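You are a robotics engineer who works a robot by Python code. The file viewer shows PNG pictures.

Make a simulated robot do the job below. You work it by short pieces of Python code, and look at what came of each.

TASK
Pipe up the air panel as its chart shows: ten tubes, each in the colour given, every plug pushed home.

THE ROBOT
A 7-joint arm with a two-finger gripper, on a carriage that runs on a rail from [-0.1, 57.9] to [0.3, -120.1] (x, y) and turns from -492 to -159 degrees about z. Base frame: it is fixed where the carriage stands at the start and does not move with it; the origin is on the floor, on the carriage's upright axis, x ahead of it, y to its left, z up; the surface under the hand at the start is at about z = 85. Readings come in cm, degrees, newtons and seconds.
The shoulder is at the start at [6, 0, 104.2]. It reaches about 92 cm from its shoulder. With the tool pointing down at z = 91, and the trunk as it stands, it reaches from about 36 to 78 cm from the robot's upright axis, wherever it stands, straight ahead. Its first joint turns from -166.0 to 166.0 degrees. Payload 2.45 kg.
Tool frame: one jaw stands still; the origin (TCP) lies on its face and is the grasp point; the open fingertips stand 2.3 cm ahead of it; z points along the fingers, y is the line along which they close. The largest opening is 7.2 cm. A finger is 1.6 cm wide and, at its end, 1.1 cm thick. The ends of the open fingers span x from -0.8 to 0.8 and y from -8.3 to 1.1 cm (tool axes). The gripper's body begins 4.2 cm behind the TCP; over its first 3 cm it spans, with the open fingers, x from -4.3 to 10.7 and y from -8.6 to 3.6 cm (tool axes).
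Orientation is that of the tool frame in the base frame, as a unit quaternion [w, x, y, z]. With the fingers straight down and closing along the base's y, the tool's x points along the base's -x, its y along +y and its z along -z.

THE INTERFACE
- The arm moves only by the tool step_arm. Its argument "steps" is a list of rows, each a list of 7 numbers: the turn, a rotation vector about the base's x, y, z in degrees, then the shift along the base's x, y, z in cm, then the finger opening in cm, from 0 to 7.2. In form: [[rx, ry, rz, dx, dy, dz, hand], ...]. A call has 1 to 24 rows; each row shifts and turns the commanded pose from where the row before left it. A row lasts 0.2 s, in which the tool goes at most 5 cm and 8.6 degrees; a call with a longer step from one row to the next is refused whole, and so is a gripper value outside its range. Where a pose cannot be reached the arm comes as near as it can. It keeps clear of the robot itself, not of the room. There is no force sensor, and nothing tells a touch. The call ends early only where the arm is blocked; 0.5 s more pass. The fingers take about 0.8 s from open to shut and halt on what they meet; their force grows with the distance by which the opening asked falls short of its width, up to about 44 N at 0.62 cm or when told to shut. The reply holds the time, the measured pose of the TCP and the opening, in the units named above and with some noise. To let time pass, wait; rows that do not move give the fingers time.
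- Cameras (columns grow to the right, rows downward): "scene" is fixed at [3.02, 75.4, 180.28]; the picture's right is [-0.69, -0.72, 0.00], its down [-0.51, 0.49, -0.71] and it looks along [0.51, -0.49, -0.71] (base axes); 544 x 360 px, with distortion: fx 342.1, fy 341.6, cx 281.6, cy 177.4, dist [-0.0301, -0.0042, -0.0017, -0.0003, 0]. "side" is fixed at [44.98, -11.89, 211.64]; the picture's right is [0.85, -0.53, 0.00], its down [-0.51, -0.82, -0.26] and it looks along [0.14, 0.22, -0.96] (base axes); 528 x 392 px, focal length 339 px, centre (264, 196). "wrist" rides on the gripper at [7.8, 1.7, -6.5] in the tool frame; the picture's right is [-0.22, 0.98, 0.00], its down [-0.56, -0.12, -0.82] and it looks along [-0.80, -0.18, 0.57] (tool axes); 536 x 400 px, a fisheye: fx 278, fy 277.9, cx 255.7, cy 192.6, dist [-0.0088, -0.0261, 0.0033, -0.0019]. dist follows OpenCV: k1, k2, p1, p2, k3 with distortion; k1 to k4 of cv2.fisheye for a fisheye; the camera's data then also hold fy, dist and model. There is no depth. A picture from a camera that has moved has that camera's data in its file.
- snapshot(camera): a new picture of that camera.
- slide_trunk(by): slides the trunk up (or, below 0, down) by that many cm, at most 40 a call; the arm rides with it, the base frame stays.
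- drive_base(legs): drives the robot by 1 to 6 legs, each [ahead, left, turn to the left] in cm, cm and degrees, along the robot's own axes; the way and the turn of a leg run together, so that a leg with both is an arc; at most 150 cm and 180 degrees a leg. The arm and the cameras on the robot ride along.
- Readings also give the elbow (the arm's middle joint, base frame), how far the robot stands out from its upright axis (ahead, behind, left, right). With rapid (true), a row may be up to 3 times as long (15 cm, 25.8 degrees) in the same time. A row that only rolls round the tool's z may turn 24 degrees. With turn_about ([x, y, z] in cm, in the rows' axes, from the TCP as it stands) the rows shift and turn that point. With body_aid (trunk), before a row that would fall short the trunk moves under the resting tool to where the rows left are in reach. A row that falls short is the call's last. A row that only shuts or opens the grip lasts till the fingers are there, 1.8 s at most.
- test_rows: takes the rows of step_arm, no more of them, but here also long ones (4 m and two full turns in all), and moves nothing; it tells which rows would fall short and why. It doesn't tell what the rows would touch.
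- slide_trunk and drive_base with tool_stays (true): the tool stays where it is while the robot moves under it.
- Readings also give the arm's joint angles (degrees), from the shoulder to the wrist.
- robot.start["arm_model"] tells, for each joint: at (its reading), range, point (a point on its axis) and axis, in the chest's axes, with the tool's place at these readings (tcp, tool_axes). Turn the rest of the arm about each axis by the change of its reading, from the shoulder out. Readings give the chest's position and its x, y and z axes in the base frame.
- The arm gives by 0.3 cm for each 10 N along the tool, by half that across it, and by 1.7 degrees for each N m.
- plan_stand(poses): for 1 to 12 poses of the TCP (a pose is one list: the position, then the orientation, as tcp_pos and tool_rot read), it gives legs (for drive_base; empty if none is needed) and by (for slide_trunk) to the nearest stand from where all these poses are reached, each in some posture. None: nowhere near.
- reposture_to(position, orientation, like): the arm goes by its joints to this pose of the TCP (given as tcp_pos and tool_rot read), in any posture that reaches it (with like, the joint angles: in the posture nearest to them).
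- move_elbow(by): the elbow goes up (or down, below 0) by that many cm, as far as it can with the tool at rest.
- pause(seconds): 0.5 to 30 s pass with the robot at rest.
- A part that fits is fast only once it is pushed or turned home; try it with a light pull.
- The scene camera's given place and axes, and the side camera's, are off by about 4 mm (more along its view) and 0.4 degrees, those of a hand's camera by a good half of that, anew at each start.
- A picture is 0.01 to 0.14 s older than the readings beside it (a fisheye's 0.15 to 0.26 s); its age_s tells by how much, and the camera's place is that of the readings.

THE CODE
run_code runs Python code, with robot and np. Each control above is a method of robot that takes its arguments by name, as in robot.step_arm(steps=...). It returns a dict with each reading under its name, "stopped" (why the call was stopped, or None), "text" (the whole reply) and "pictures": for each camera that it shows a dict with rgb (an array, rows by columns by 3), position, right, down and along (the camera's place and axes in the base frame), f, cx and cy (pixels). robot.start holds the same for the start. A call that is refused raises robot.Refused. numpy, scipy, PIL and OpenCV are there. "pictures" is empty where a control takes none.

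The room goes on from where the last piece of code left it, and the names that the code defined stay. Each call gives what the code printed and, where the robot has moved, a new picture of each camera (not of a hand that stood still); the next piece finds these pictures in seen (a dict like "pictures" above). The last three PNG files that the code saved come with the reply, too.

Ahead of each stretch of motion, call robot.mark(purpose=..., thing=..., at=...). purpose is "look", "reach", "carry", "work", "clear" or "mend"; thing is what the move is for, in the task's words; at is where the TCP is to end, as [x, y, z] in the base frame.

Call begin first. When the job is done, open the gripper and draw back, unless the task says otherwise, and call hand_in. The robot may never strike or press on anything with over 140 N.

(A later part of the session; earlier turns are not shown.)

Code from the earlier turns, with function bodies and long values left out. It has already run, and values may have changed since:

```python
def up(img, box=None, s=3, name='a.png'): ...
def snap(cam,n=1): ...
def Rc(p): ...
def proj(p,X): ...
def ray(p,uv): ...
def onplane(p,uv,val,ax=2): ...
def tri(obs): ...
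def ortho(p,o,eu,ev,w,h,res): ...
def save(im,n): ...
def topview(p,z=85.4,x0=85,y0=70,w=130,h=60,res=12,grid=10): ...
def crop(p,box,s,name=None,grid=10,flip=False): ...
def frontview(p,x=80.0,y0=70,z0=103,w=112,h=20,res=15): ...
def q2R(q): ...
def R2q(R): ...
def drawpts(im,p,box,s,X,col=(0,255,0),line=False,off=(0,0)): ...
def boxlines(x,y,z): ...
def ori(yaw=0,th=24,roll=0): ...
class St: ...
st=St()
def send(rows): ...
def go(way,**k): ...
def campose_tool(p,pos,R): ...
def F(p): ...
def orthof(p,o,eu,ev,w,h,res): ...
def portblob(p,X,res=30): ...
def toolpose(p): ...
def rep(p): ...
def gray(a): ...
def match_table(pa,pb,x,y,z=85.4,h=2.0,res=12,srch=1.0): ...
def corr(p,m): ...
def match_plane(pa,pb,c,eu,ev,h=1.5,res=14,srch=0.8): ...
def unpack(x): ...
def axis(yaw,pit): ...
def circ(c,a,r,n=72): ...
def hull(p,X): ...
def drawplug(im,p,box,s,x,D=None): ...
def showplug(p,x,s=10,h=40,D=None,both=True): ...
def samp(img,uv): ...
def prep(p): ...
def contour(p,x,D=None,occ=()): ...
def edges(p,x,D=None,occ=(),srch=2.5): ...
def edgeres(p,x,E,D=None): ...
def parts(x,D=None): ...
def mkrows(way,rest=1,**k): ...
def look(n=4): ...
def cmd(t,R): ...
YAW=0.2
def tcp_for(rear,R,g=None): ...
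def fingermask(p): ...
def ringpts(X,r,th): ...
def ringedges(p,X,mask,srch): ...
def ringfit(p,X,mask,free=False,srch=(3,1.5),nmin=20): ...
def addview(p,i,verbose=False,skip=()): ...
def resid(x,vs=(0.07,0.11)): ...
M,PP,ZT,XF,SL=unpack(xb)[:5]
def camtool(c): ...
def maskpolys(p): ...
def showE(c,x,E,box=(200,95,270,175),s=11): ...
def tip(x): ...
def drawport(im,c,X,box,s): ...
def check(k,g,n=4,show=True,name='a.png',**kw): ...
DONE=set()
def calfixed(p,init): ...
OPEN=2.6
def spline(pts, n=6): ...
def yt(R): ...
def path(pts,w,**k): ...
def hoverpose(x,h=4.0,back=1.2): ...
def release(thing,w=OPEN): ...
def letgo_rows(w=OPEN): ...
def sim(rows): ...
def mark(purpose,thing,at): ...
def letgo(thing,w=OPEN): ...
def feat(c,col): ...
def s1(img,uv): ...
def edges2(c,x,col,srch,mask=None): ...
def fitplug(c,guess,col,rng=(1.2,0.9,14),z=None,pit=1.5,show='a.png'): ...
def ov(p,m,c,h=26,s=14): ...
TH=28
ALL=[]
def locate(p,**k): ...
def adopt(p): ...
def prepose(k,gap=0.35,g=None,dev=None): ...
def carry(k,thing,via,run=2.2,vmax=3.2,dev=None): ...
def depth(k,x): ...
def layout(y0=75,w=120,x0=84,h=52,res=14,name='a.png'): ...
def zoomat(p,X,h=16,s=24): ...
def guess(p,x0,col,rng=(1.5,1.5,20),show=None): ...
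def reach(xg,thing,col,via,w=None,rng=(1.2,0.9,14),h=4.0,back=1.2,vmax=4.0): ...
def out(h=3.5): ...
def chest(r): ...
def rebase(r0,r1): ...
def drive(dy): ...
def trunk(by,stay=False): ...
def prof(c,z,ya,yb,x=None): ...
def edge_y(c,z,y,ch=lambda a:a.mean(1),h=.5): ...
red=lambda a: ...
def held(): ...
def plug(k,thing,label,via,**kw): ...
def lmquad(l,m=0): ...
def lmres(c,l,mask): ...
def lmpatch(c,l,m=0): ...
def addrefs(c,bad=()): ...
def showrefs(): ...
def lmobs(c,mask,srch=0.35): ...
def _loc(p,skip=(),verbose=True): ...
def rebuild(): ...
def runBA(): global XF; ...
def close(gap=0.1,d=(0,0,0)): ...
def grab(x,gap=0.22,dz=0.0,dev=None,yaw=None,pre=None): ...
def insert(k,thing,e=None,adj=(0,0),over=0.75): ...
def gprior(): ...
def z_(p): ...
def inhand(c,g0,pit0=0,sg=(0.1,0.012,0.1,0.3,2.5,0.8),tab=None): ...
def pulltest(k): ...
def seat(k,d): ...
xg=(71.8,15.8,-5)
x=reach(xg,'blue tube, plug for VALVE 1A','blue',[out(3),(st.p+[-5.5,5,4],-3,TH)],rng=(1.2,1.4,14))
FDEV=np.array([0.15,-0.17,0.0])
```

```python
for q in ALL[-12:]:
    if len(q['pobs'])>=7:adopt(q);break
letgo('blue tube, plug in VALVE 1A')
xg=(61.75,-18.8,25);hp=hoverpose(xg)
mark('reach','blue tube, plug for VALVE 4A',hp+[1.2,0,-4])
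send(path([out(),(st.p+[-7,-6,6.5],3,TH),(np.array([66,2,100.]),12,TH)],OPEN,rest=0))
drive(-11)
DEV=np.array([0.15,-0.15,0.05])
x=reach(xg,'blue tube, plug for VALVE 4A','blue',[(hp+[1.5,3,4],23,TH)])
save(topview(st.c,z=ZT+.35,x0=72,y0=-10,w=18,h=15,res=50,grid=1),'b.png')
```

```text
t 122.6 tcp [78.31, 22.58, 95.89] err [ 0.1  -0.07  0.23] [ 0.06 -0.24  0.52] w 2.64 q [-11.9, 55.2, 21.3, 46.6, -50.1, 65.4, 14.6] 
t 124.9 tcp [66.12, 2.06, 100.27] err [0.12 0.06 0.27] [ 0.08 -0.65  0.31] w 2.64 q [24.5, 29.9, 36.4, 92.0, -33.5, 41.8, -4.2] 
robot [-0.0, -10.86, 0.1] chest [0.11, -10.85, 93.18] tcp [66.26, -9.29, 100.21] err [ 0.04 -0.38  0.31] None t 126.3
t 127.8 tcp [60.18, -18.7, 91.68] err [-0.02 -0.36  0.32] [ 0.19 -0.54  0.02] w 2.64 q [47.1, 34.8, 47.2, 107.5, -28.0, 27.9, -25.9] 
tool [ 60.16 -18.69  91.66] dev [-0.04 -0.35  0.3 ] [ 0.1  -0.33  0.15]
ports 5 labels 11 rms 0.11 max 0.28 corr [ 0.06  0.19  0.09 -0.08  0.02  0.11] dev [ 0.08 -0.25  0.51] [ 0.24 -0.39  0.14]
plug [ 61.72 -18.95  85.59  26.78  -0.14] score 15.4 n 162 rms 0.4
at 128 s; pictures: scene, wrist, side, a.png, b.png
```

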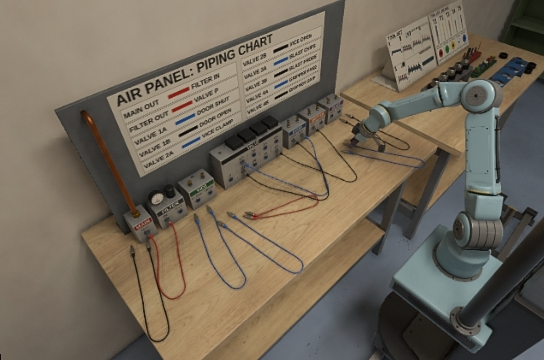

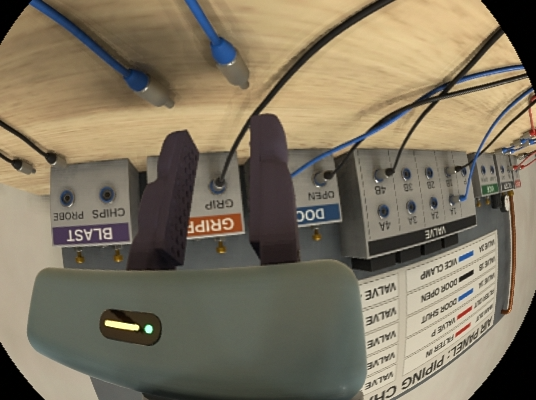

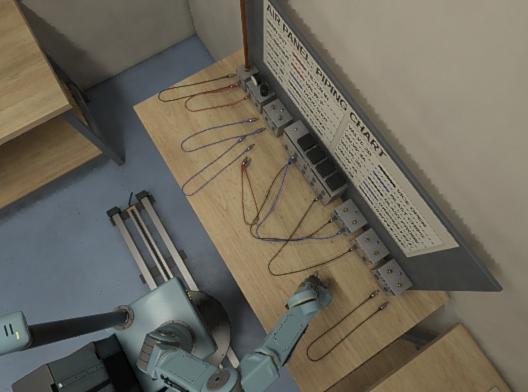

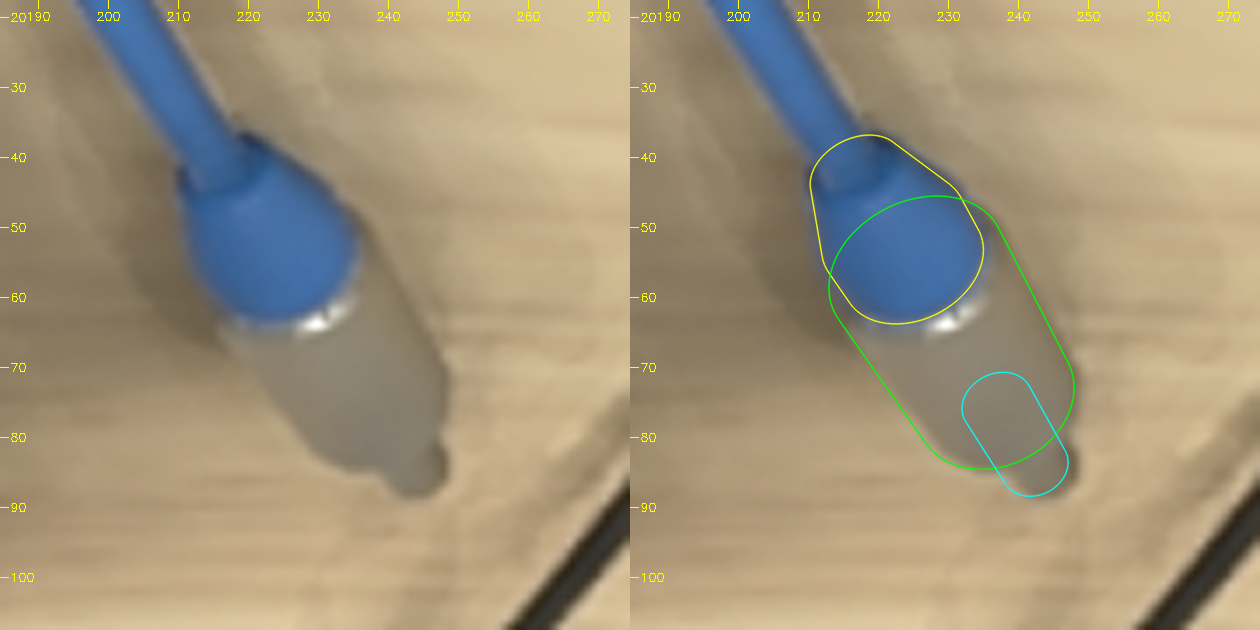

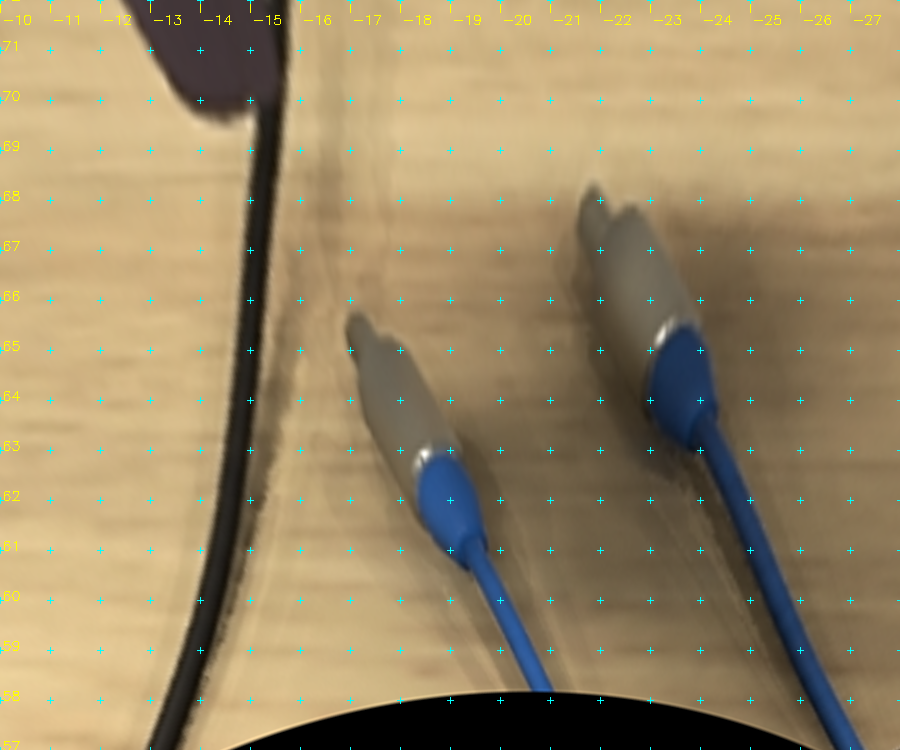

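```python
def fdev():
    global FDEV;FDEV=st.dp+[0,0.05,-0.1]
DEV=np.array([0.05,-0.3,0.25])
if grab(x,yaw=27.5):
    fdev()
    plug('4A','blue tube','VALVE 4A',[(st.p+[0.5,0.3,5],25,TH),(np.array([65,-11,98]),14,TH),(np.array([70,2,97.5]),2,TH)],vmax=3.4)
layout(y0=45,w=95,res=17,name='b.png')
```

```text
t 129.7 tcp [61.34, -18.18, 87.44] err [-0.01 -0.23  0.51] [ 0.27 -0.55  0.2 ] w 1.11 q [43.5, 39.6, 43.6, 107.2, -29.8, 23.4, -25.4] 
tool [ 61.27 -18.24  87.41] dev [-0.08 -0.29  0.48] [ 0.18 -0.41  0.16]
ports 6 labels 5 rms 0.08 max 0.17 corr [ 0.   -0.   -0.06 -0.01  0.03  0.05] dev [-0.12 -0.26  0.49] [ 0.24 -0.41  0.18]
grip [ 0.83 -0.58  1.53  0.38 -0.15  0.5 ] plug [ 61.5  -18.73  85.68  28.06   0.31]
t 133.1 tcp [76.9, 5.11, 95.73] err [ 0.01 -0.3   0.4 ] [-0.14 -0.49  0.36] w 1.11 q [-6.5, 47.9, 17.4, 61.3, -42.3, 54.6, 14.8] 
tool [76.81  5.15 95.65] dev [-0.08 -0.26  0.32] [-0.2  -0.38  0.3 ]
ports 4 labels 14 rms 0.23 max 0.91 corr [-0.21 -0.06 -0.01 -0.   -0.01 -0.04] dev [-0.1  -0.44  0.25] [-0.24 -0.37  0.29]
grip [ 0.8  -0.57  1.56  0.41  1.47  0.43] plug [76.83  4.39 93.83  0.91  1.83] tip-port [-0.28 -0.2  -0.05]
t 134.1 tcp [77.87, 5.31, 95.74] err [-0.25 -0.3   0.36] [-0.3  -0.49  0.08] w 1.11 q [-7.1, 49.8, 17.2, 57.2, -42.5, 57.0, 12.9] 
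tool [77.83  5.17 95.68] dev [-0.3  -0.45  0.3 ] [-0.31 -0.32  0.01]
ports 4 labels 14 rms 0.25 max 1.06 corr [-0.02  0.    0.02 -0.01  0.05 -0.03] dev [-0.25 -0.44  0.31] [-0.34 -0.33  0.06]
grip [ 0.77 -0.57  1.6   0.4   2.48  0.38] plug [77.95  4.59 93.92  0.68  2.81] tip-port [ 0.84 -0.01  0.1 ]
t 135.0 tcp [78.54, 5.23, 95.8] err [-0.85 -0.38  0.42] [-0.39  0.34 -0.06] w 1.11 q [-7.5, 51.8, 17.1, 53.0, -42.6, 60.5, 10.5] 
tool [78.46  5.09 95.83] dev [-0.94 -0.52  0.45] [-0.35  0.39 -0.11]
ports 4 labels 13 rms 0.26 max 1.02 corr [ 0.08 -0.12  0.05 -0.03 -0.01  0.  ] dev [-0.85 -0.42  0.34] [-0.36  0.37 -0.12]
grip [ 0.83 -0.57  1.55  0.08  1.16  0.57] plug [78.53  4.61 93.97  0.16  0.79] tip-port [ 1.42 -0.02  0.04]
t 135.7 tcp [78.43, 5.26, 95.7] err [ 0.19 -0.35  0.32] [-0.36 -1.07  0.3 ] w 1.11 q [-7.2, 50.5, 17.0, 56.0, -42.4, 56.9, 12.4] 
tool [78.36  5.24 95.7 ] dev [ 0.12 -0.37  0.32] [-0.36 -0.94  0.35]
ports 4 labels 13 rms 0.25 max 0.79 corr [-0.07  0.01  0.1   0.13 -0.11  0.02] dev [ 0.23 -0.45  0.3 ] [-0.33 -0.79  0.26]
grip [ 0.81 -0.57  1.56  0.2   1.35  0.49] plug [78.51  4.58 93.92  0.67  2.14] tip-port [ 1.4  -0.02  0.07]
HOLDS [-0.03 -0.03 -0.05]
at 136 s; pictures: scene, wrist, side, a.png, b.png
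```

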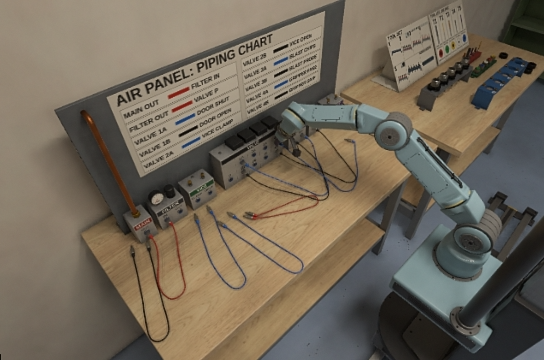

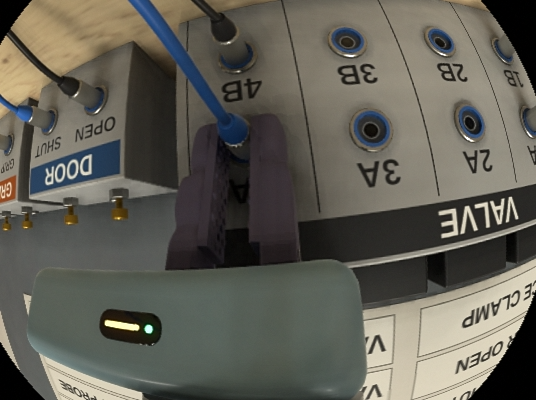

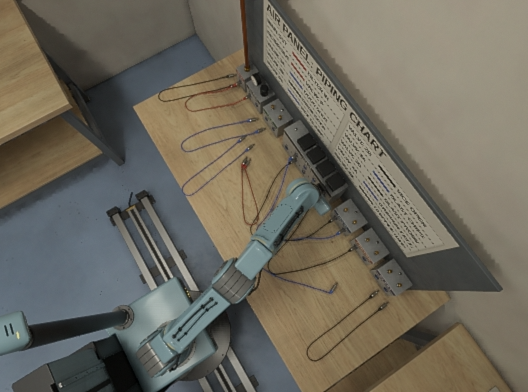

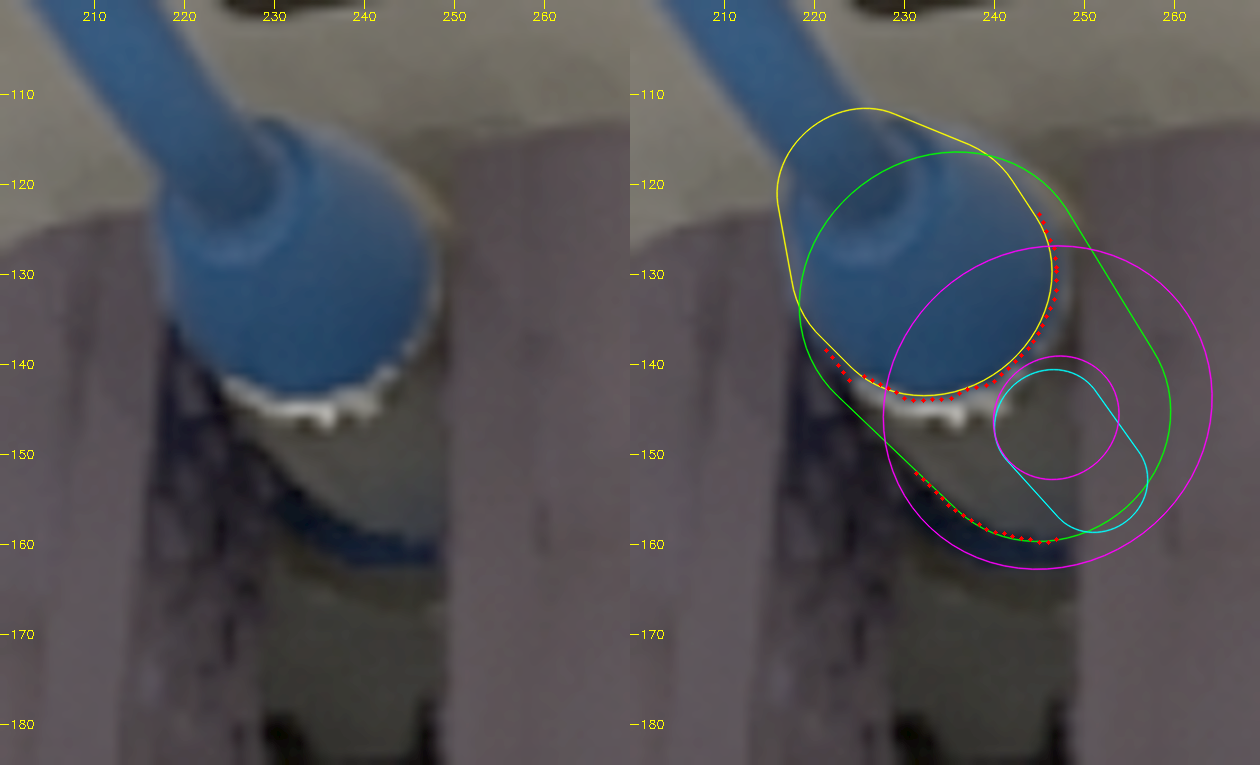

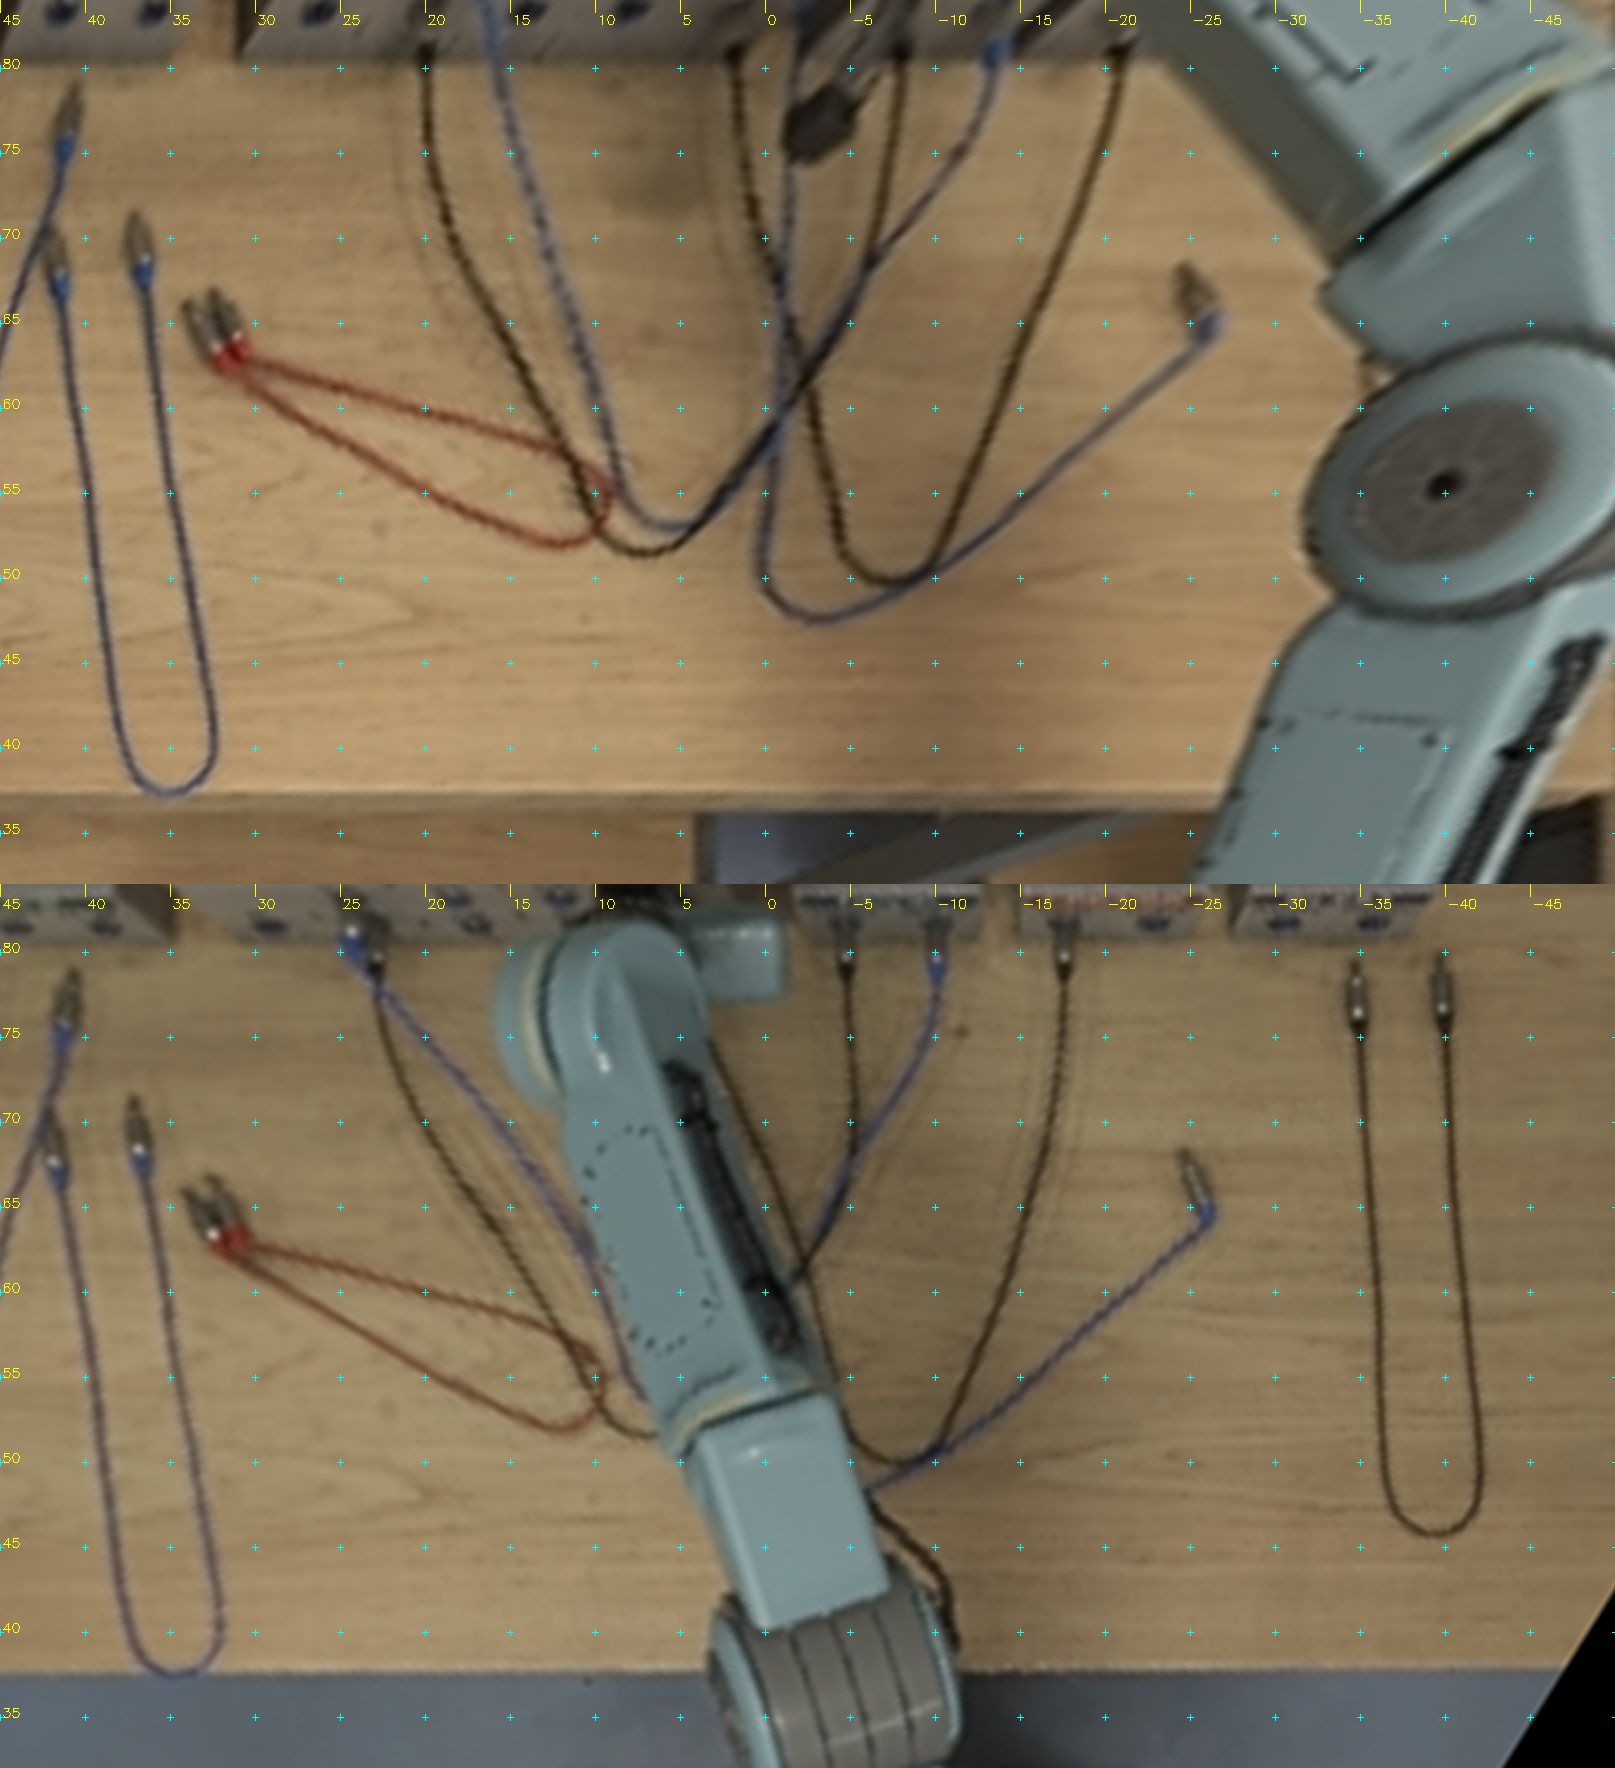

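```python
adopt(ALL[-4]);runBA();ALL.clear()
DEV=np.array([0.0,-0.33,0.42])
letgo('blue tube, plug in VALVE 4A')
xg=(65.3,-25.75,22);hp=hoverpose(xg)
x=reach(xg,'blue tube, plug for GRIPPER FREE','blue',[out(),(st.p+[-7,-6,5.5],4,TH),(hp+[2,6,5.5],19,TH)],rng=(1.2,1.4,14))
```

```text
rms 0.5187620891555951
[ 0.029  0.007  0.026 -0.044  0.062  0.177 80.43  -0.004 88.98  93.987 84.952 80.722]
[0.058 0.049 0.055 0.069 0.054 0.029 0.06  0.001 0.057 0.056 0.06  0.067]
{'MAIN': 62.47, 'FIN': 55.16, 'FOUT': 49.96, 'CLAMP': 42.67, 'VOPEN': 37.47, 'P': 28.07, '1B': 22.07, '2B': 16.25, '3B': 10.45, '4B': 4.65, '1A': 22.06, '2A': 16.26, '3A': 10.45, '4A': 4.65, 'DOPEN': -4.86, 'DSHUT': -10.09, 'GRIP': -17.4, 'FREE': -22.62, 'CHIPS': -29.93, 'PROBE': -35.13} [0.08 0.07 0.07 0.04 0.05 0.05]
t 136.4 tcp [78.5, 5.36, 95.74] err [ 0.01 -0.25  0.36] [-0.03 -0.71  0.38] w 2.55 q [-7.2, 50.8, 17.2, 55.5, -42.2, 57.4, 12.1] 
t 139.2 tcp [63.93, -25.39, 91.16] err [ 0.01 -0.36  0.16] [ 0.19 -0.77  0.24] w 2.58 q [48.1, 40.6, 44.2, 96.7, -27.6, 33.7, -33.6] 
tool [ 63.85 -25.44  91.16] dev [-0.07 -0.41  0.17] [ 0.12 -0.77  0.22]
ports 1 labels 7 rms 0.1 max 0.35 corr [ 0.08  0.16  0.1  -0.05  0.04  0.02] dev [ 0.05 -0.28  0.33] [ 0.16 -0.81  0.25]
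plug [ 65.28 -25.81  85.57  19.96  -1.07] score 15.0 n 144 rms 0.47
at 139 s; pictures: scene, wrist, side, a.png
```

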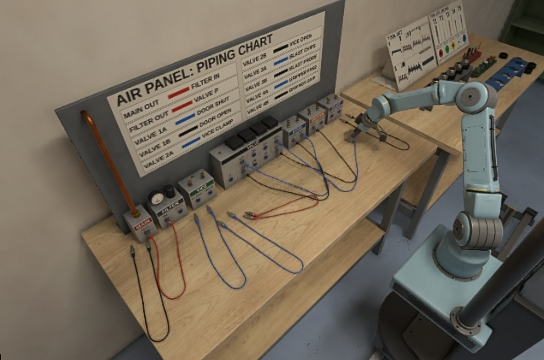

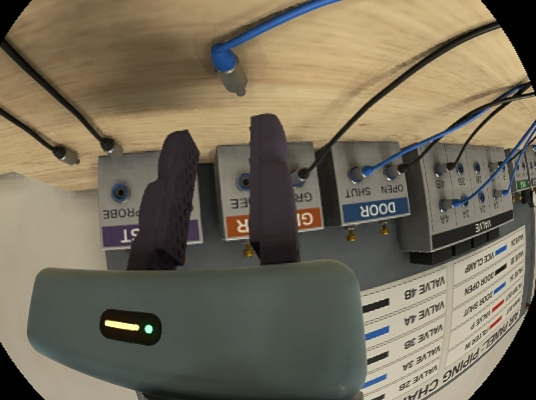

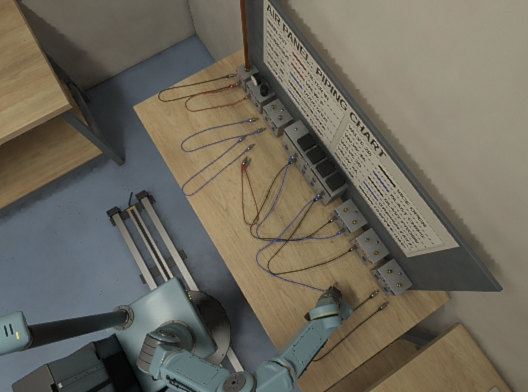

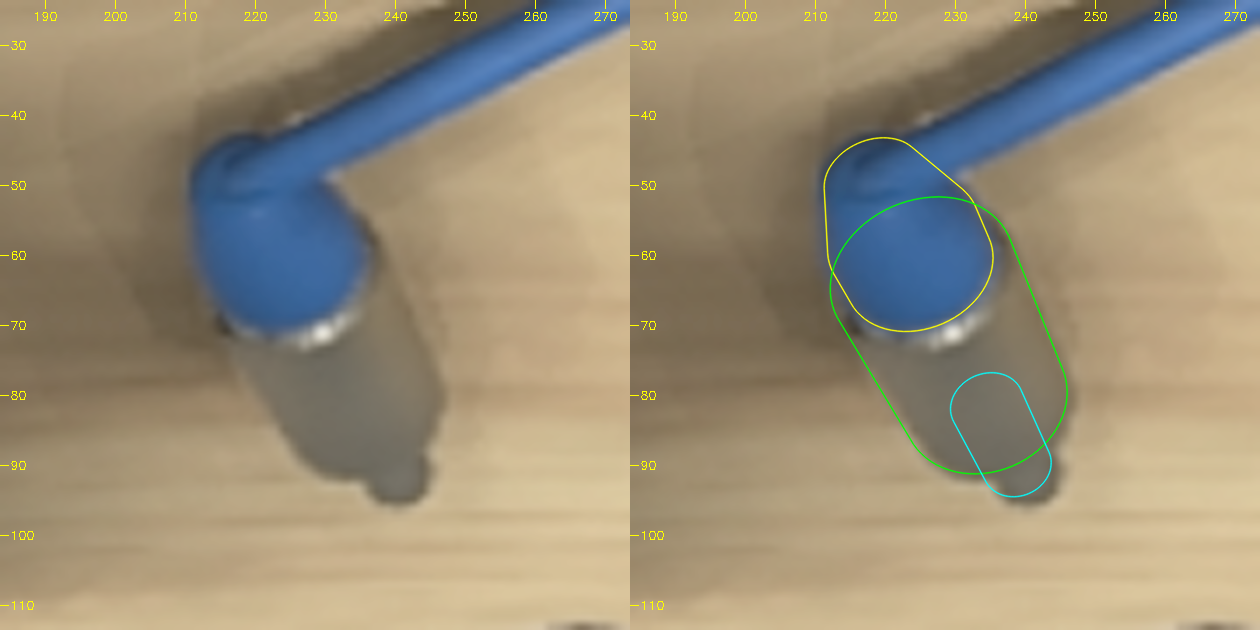

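```python
def plug(k,thing,label,via,**kw):
    x=carry(k,f'{thing}, plug into {label}',via,**kw);e=tip(x)-PP[k]
    if abs(e[1])>0.3 or abs(e[2])>0.3 or not -0.8<e[0]<0.1 or abs(st.v[4])>3.5 or ALL[-1].get('nlm',0)<4:print('LOOK FIRST');return False
    return insert(k,f'{thing}, push plug home in {label}')
if grab(x,yaw=22):
    fdev()
    plug('FREE','blue tube','GRIPPER FREE',[(st.p+[0.8,0.3,2.8],19,TH),(np.array([70.5,-22.6,90.9]),3,TH)],vmax=2.8)
layout(y0=45,w=95,res=17,name='b.png')
```

```text
t 141.1 tcp [64.87, -25.05, 87.41] err [-0.15 -0.3   0.38] [ 0.21 -0.88  0.24] w 1.16 q [45.0, 44.1, 41.0, 96.6, -28.3, 29.1, -31.3] 
tool [ 64.91 -25.04  87.38] dev [-0.11 -0.28  0.35] [ 0.13 -0.79  0.19]
ports 1 labels 5 rms 0.11 max 0.32 corr [ 0.01  0.03  0.03 -0.02  0.02  0.08] dev [-0.05 -0.23  0.39] [ 0.21 -0.8   0.19]
grip [ 0.93 -0.57  1.57  0.37  0.44  0.3 ] plug [ 65.13 -25.54  85.6   22.57   1.26]
t 143.4 tcp [77.02, -21.95, 90.78] err [ 0.01 -0.07  0.28] [-0.05 -0.49  0.5 ] w 1.1 q [21.0, 49.3, 22.0, 68.8, -30.0, 42.6, -9.8] 
tool [ 77.06 -22.16  90.74] dev [ 0.06 -0.28  0.24] [-0.12 -0.41  0.42]
ports 2 labels 9 rms 0.15 max 0.42 corr [-0.   -0.1  -0.26  0.03  0.    0.06] dev [-0.18 -0.2   0.18] [-0.06 -0.4   0.42]
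grip [ 0.91 -0.57  1.59  0.32  1.22  0.31] plug [ 76.79 -22.65  88.84   0.94   1.61] tip-port [-0.43  0.02 -0.04]
t 144.3 tcp [78.14, -22.04, 90.89] err [-0.25 -0.14  0.35] [ 0.2  -0.13  0.44] w 1.1 q [20.2, 51.4, 21.9, 64.4, -30.5, 45.9, -11.5] 
tool [ 78.15 -22.13  90.78] dev [-0.24 -0.23  0.24] [0.04 0.06 0.42]
ports 2 labels 8 rms 0.2 max 0.67 corr [ 0.01 -0.02 -0.04  0.    0.01  0.  ] dev [-0.25 -0.19  0.23] [0.05 0.06 0.43]
grip [ 0.92 -0.57  1.59  0.18  1.59  0.42] plug [ 78.07 -22.66  88.95   0.81   1.53] tip-port [0.85 0.   0.05]
t 145.4 tcp [78.77, -22.0, 90.79] err [-0.89 -0.1   0.25] [0.28 0.82 0.11] w 1.1 q [19.4, 52.8, 21.6, 60.9, -30.9, 49.1, -12.7] 
tool [ 78.65 -22.    90.82] dev [-1.01 -0.1   0.28] [0.24 0.93 0.08]
ports 2 labels 8 rms 0.21 max 0.71 corr [-0.08  0.01  0.1   0.   -0.02  0.05] dev [-0.89 -0.19  0.27] [0.28 0.93 0.05]
grip [ 0.93 -0.57  1.57  0.22  1.07  0.41] plug [ 78.66 -22.65  88.99   0.47   0.15] tip-port [ 1.43 -0.01  0.02]
t 146.1 tcp [78.6, -21.96, 90.75] err [ 0.05 -0.06  0.21] [ 0.06 -0.38  0.52] w 1.1 q [19.9, 51.9, 21.8, 63.3, -30.4, 45.9, -11.7] 
tool [ 78.6  -21.99  90.78] dev [ 0.06 -0.09  0.24] [-0.04 -0.32  0.52]
ports 2 labels 8 rms 0.2 max 0.51 corr [-0.1   0.    0.12  0.01 -0.12  0.1 ] dev [ 0.19 -0.2   0.21] [ 0.05 -0.31  0.39]
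grip [ 0.92 -0.57  1.57  0.29  0.87  0.19] plug [ 78.67 -22.67  88.94   0.88   1.18] tip-port [ 1.45 -0.01  0.03]
HOLDS [ 0.01 -0.03 -0.05]
at 146 s; pictures: scene, wrist, side, a.png, b.png
```

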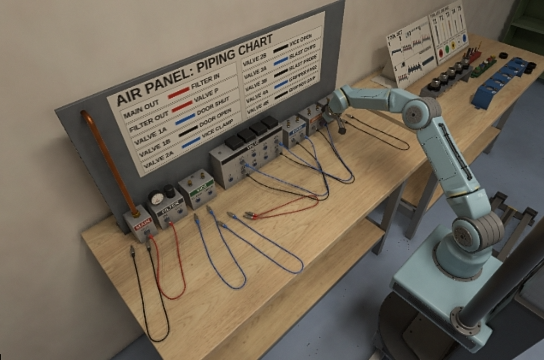

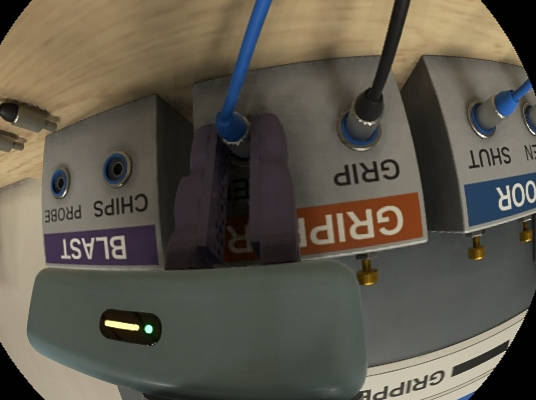

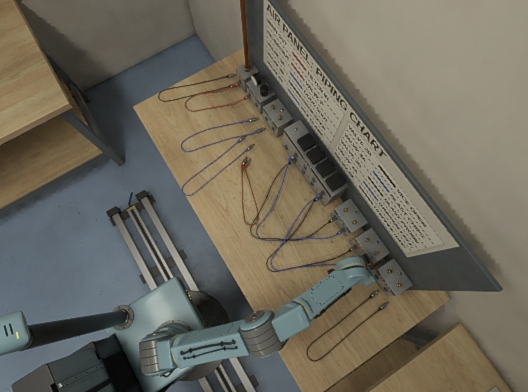

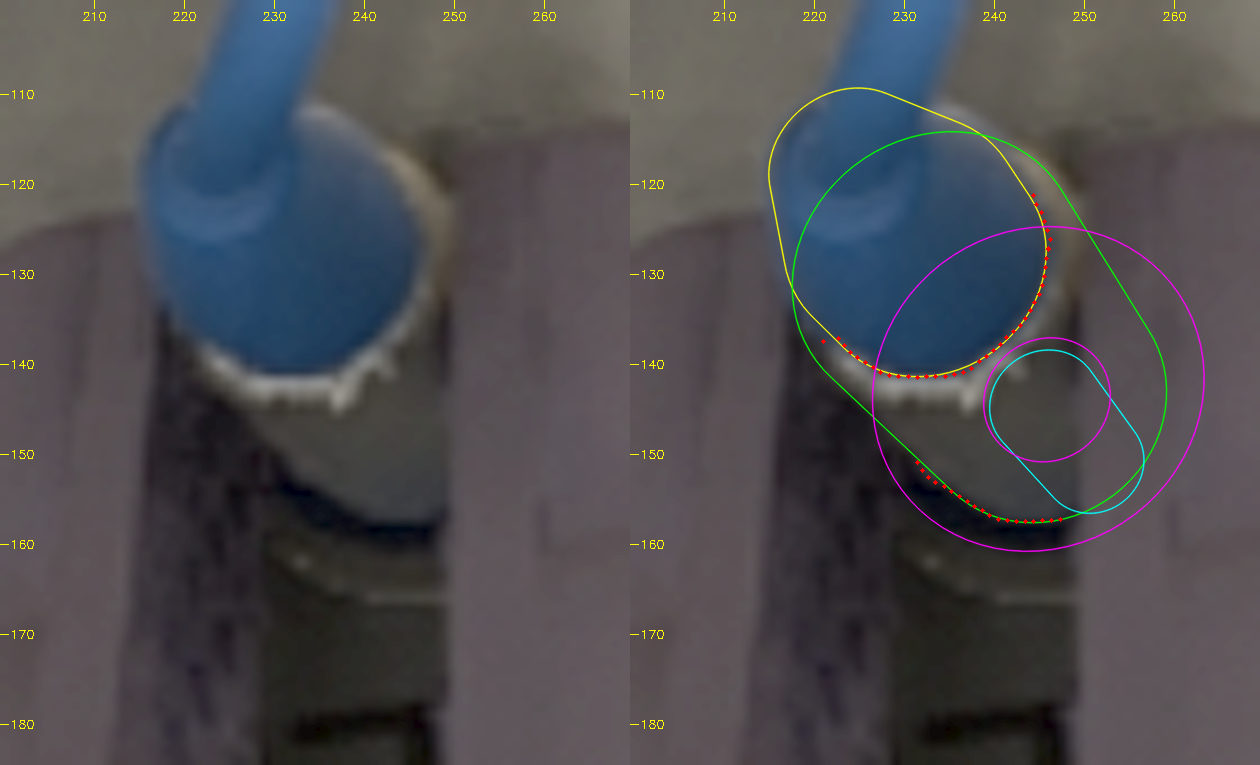

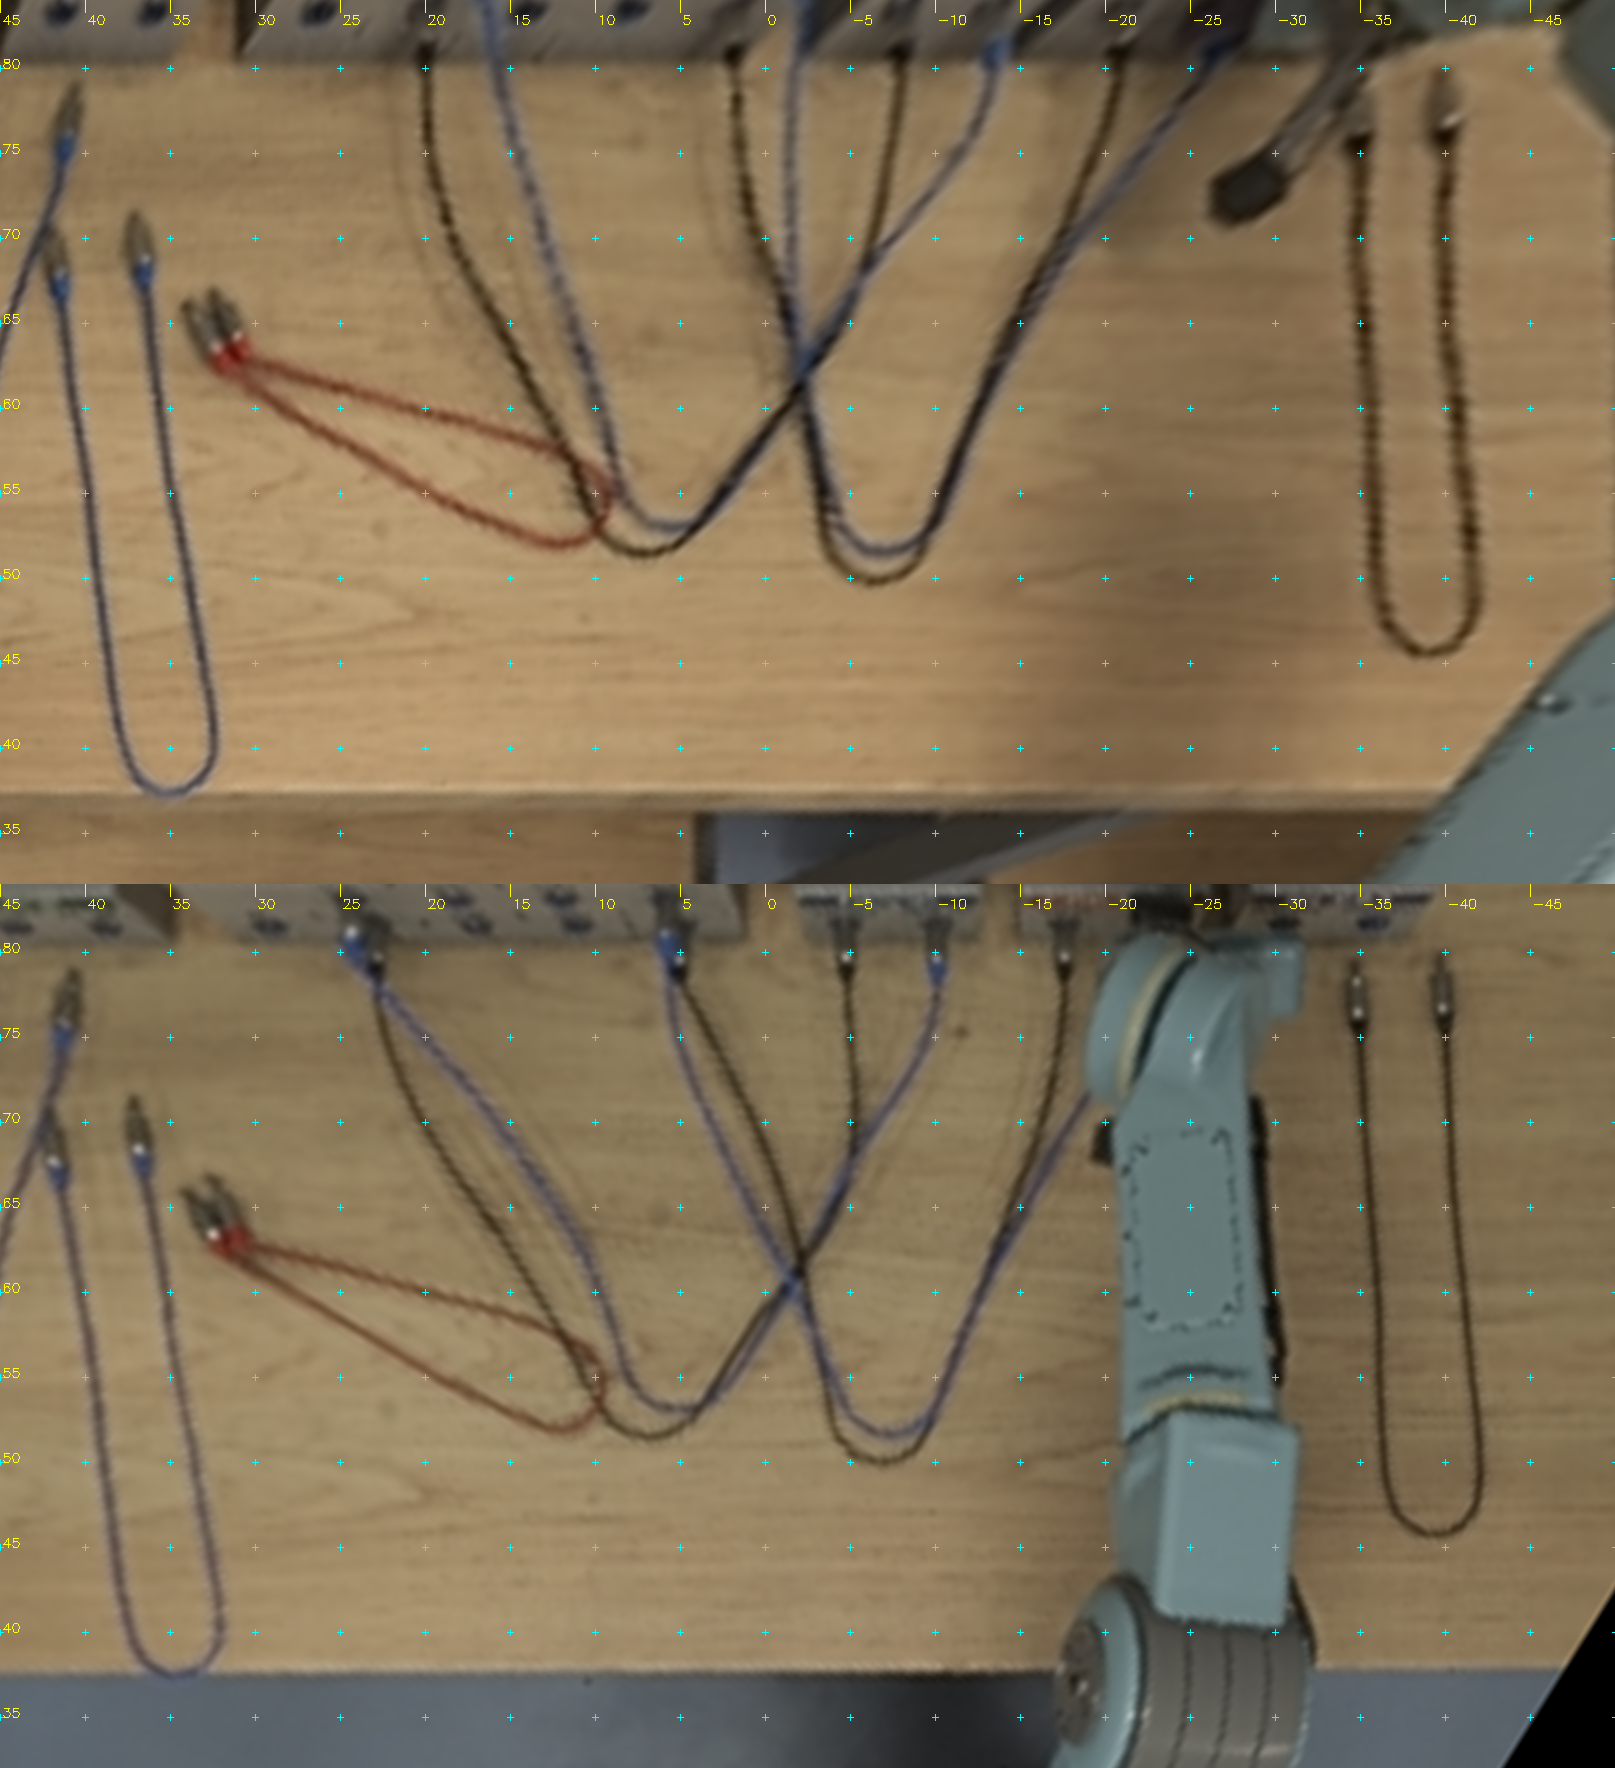

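```python
print(st.p, st.w, st.dp, DONE)
layout(y0=45,w=95,res=17,name='b.png')
```

```text
[ 78.54554602 -21.89760329  90.54379215] 0 [ 0.18758134 -0.20400523  0.21496781] {'4B', 'FIN', '1B', 'DSHUT', 'FREE', '4A', 'DOPEN', '1A', 'MAIN', 'GRIP'}
at 146 s; pictures: b.png
```

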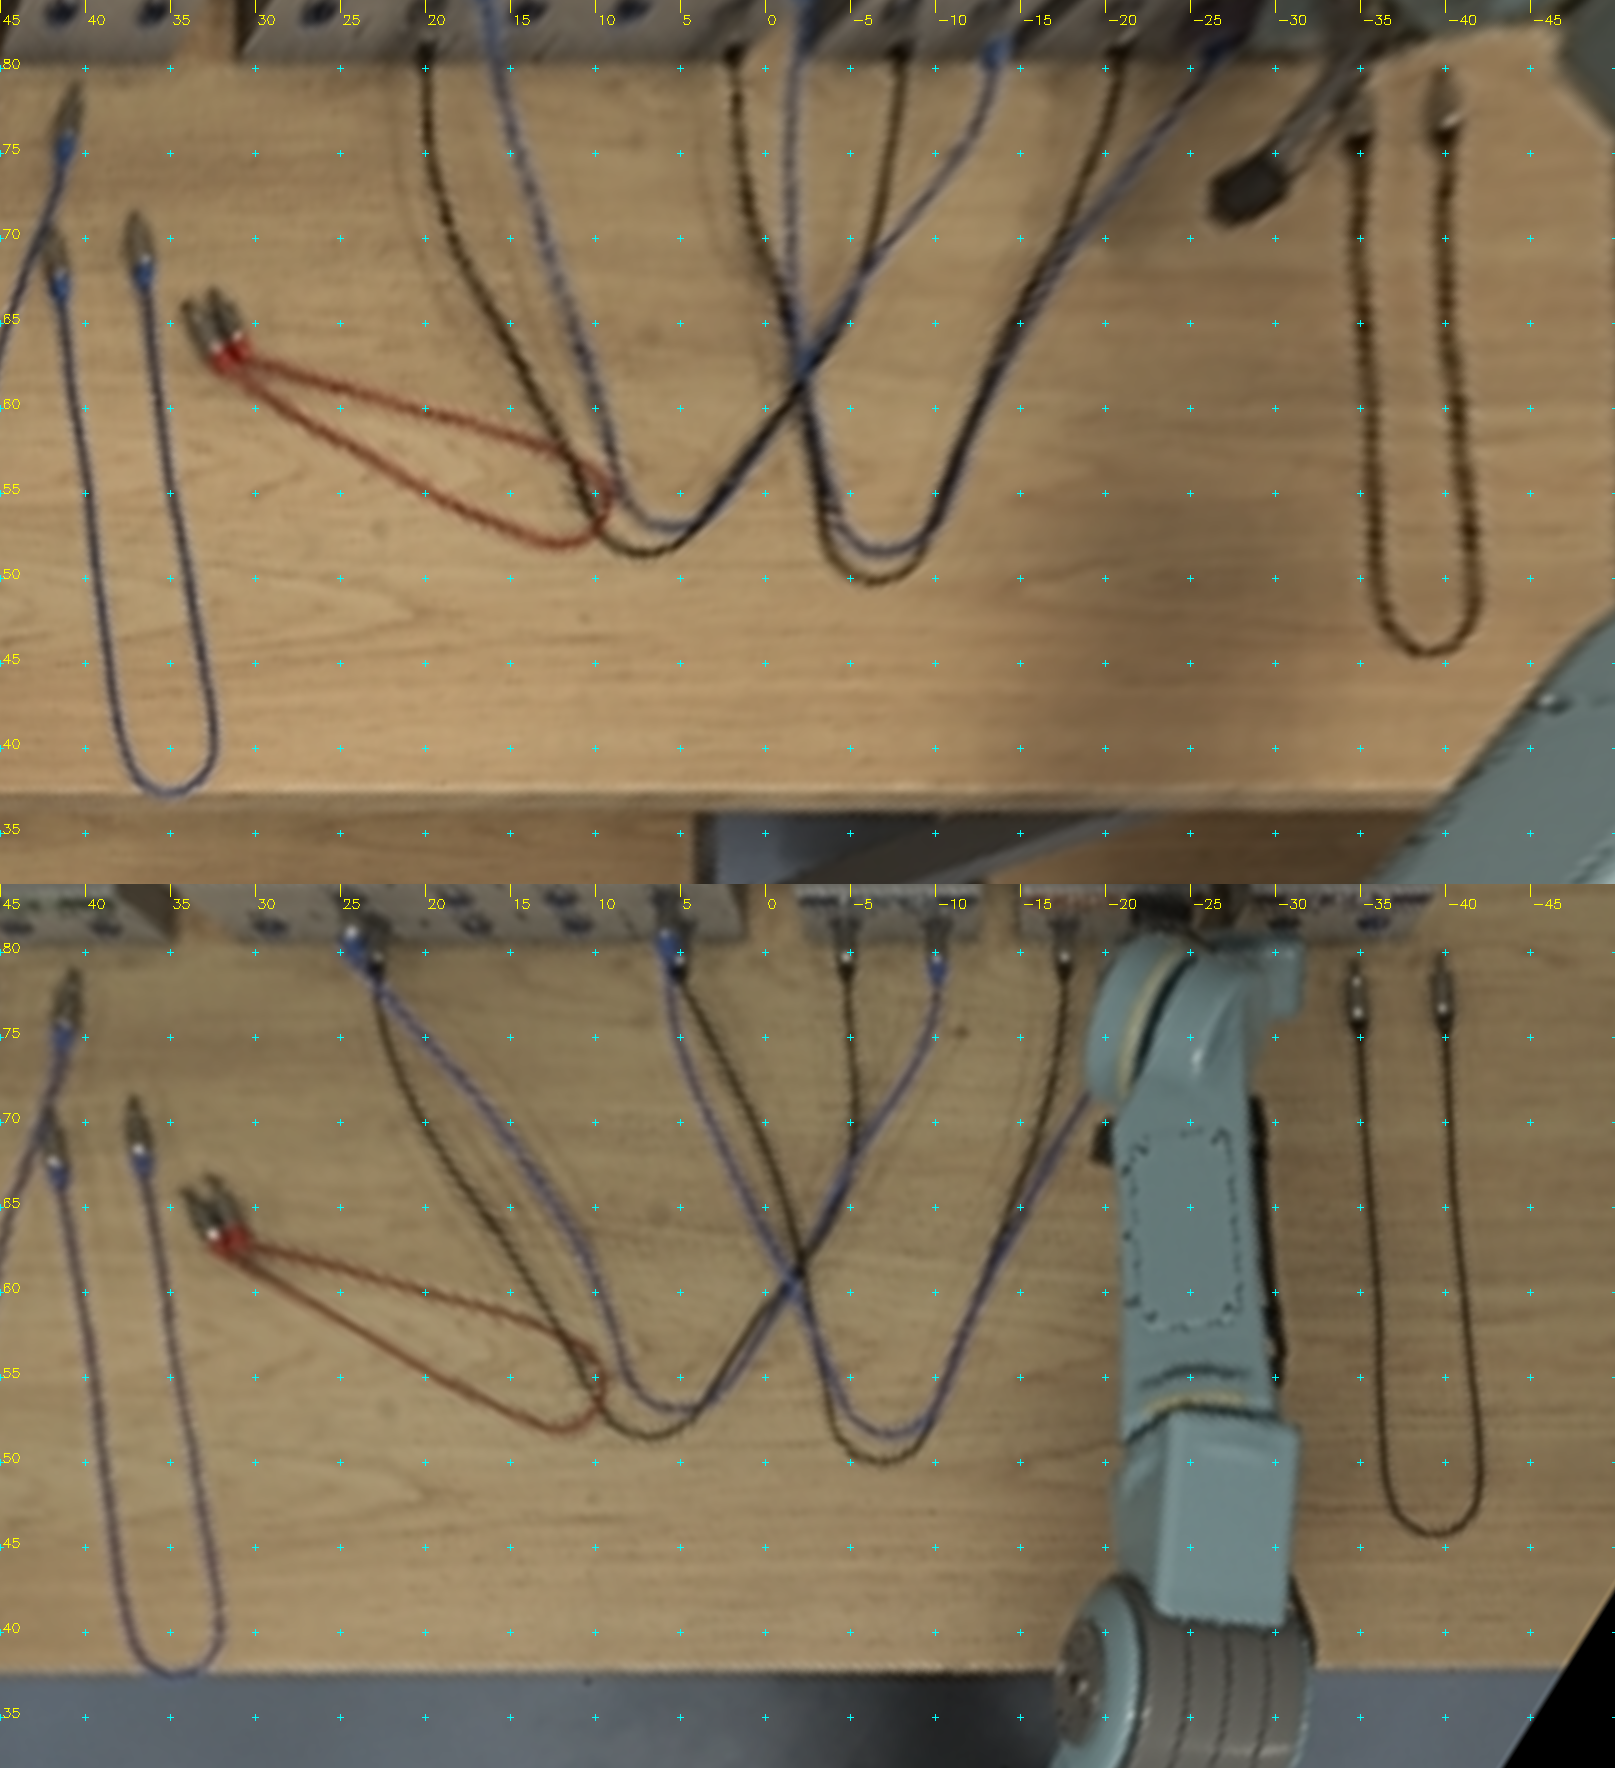

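```python
letgo('blue tube, plug in GRIPPER FREE'); xg=(76.0,-34.8,2); hp=hoverpose(xg); print(hp)
x=reach(xg,'black tube, plug for VALVE 3B','black',[out(),(st.p+[-3.6,-4.5,4.8],YAW,TH),(hp+[0,2.2,2.4],2,TH)],rng=(1.2,1.2,14))
```

```text
t 146.8 tcp [78.74, -21.89, 90.81] err [-0.06  0.01  0.27] [ 0.14 -0.38  0.19] w 2.59 q [19.7, 52.1, 21.6, 62.8, -30.4, 46.2, -11.5] 
[ 74.83656545 -33.63509468  90.9953228 ]
t 148.7 tcp [74.88, -34.07, 91.08] err [ 0.04 -0.43  0.08] [-0.18 -0.74  0.2 ] w 2.61 q [34.3, 52.1, 28.4, 64.6, -29.5, 47.0, -25.5] 
tool [ 74.86 -34.07  91.12] dev [ 0.02 -0.44  0.12] [-0.15 -0.63  0.25]
ports 1 labels 8 rms 0.15 max 0.36 corr [-0.   -0.02  0.09  0.   -0.02 -0.02] dev [ 0.13 -0.43  0.09] [-0.17 -0.63  0.24]
plug [ 76.09 -34.9   85.6    3.27  -0.42] score 14.2 n 140 rms 0.25
at 149 s; pictures: scene, wrist, side, a.png
```

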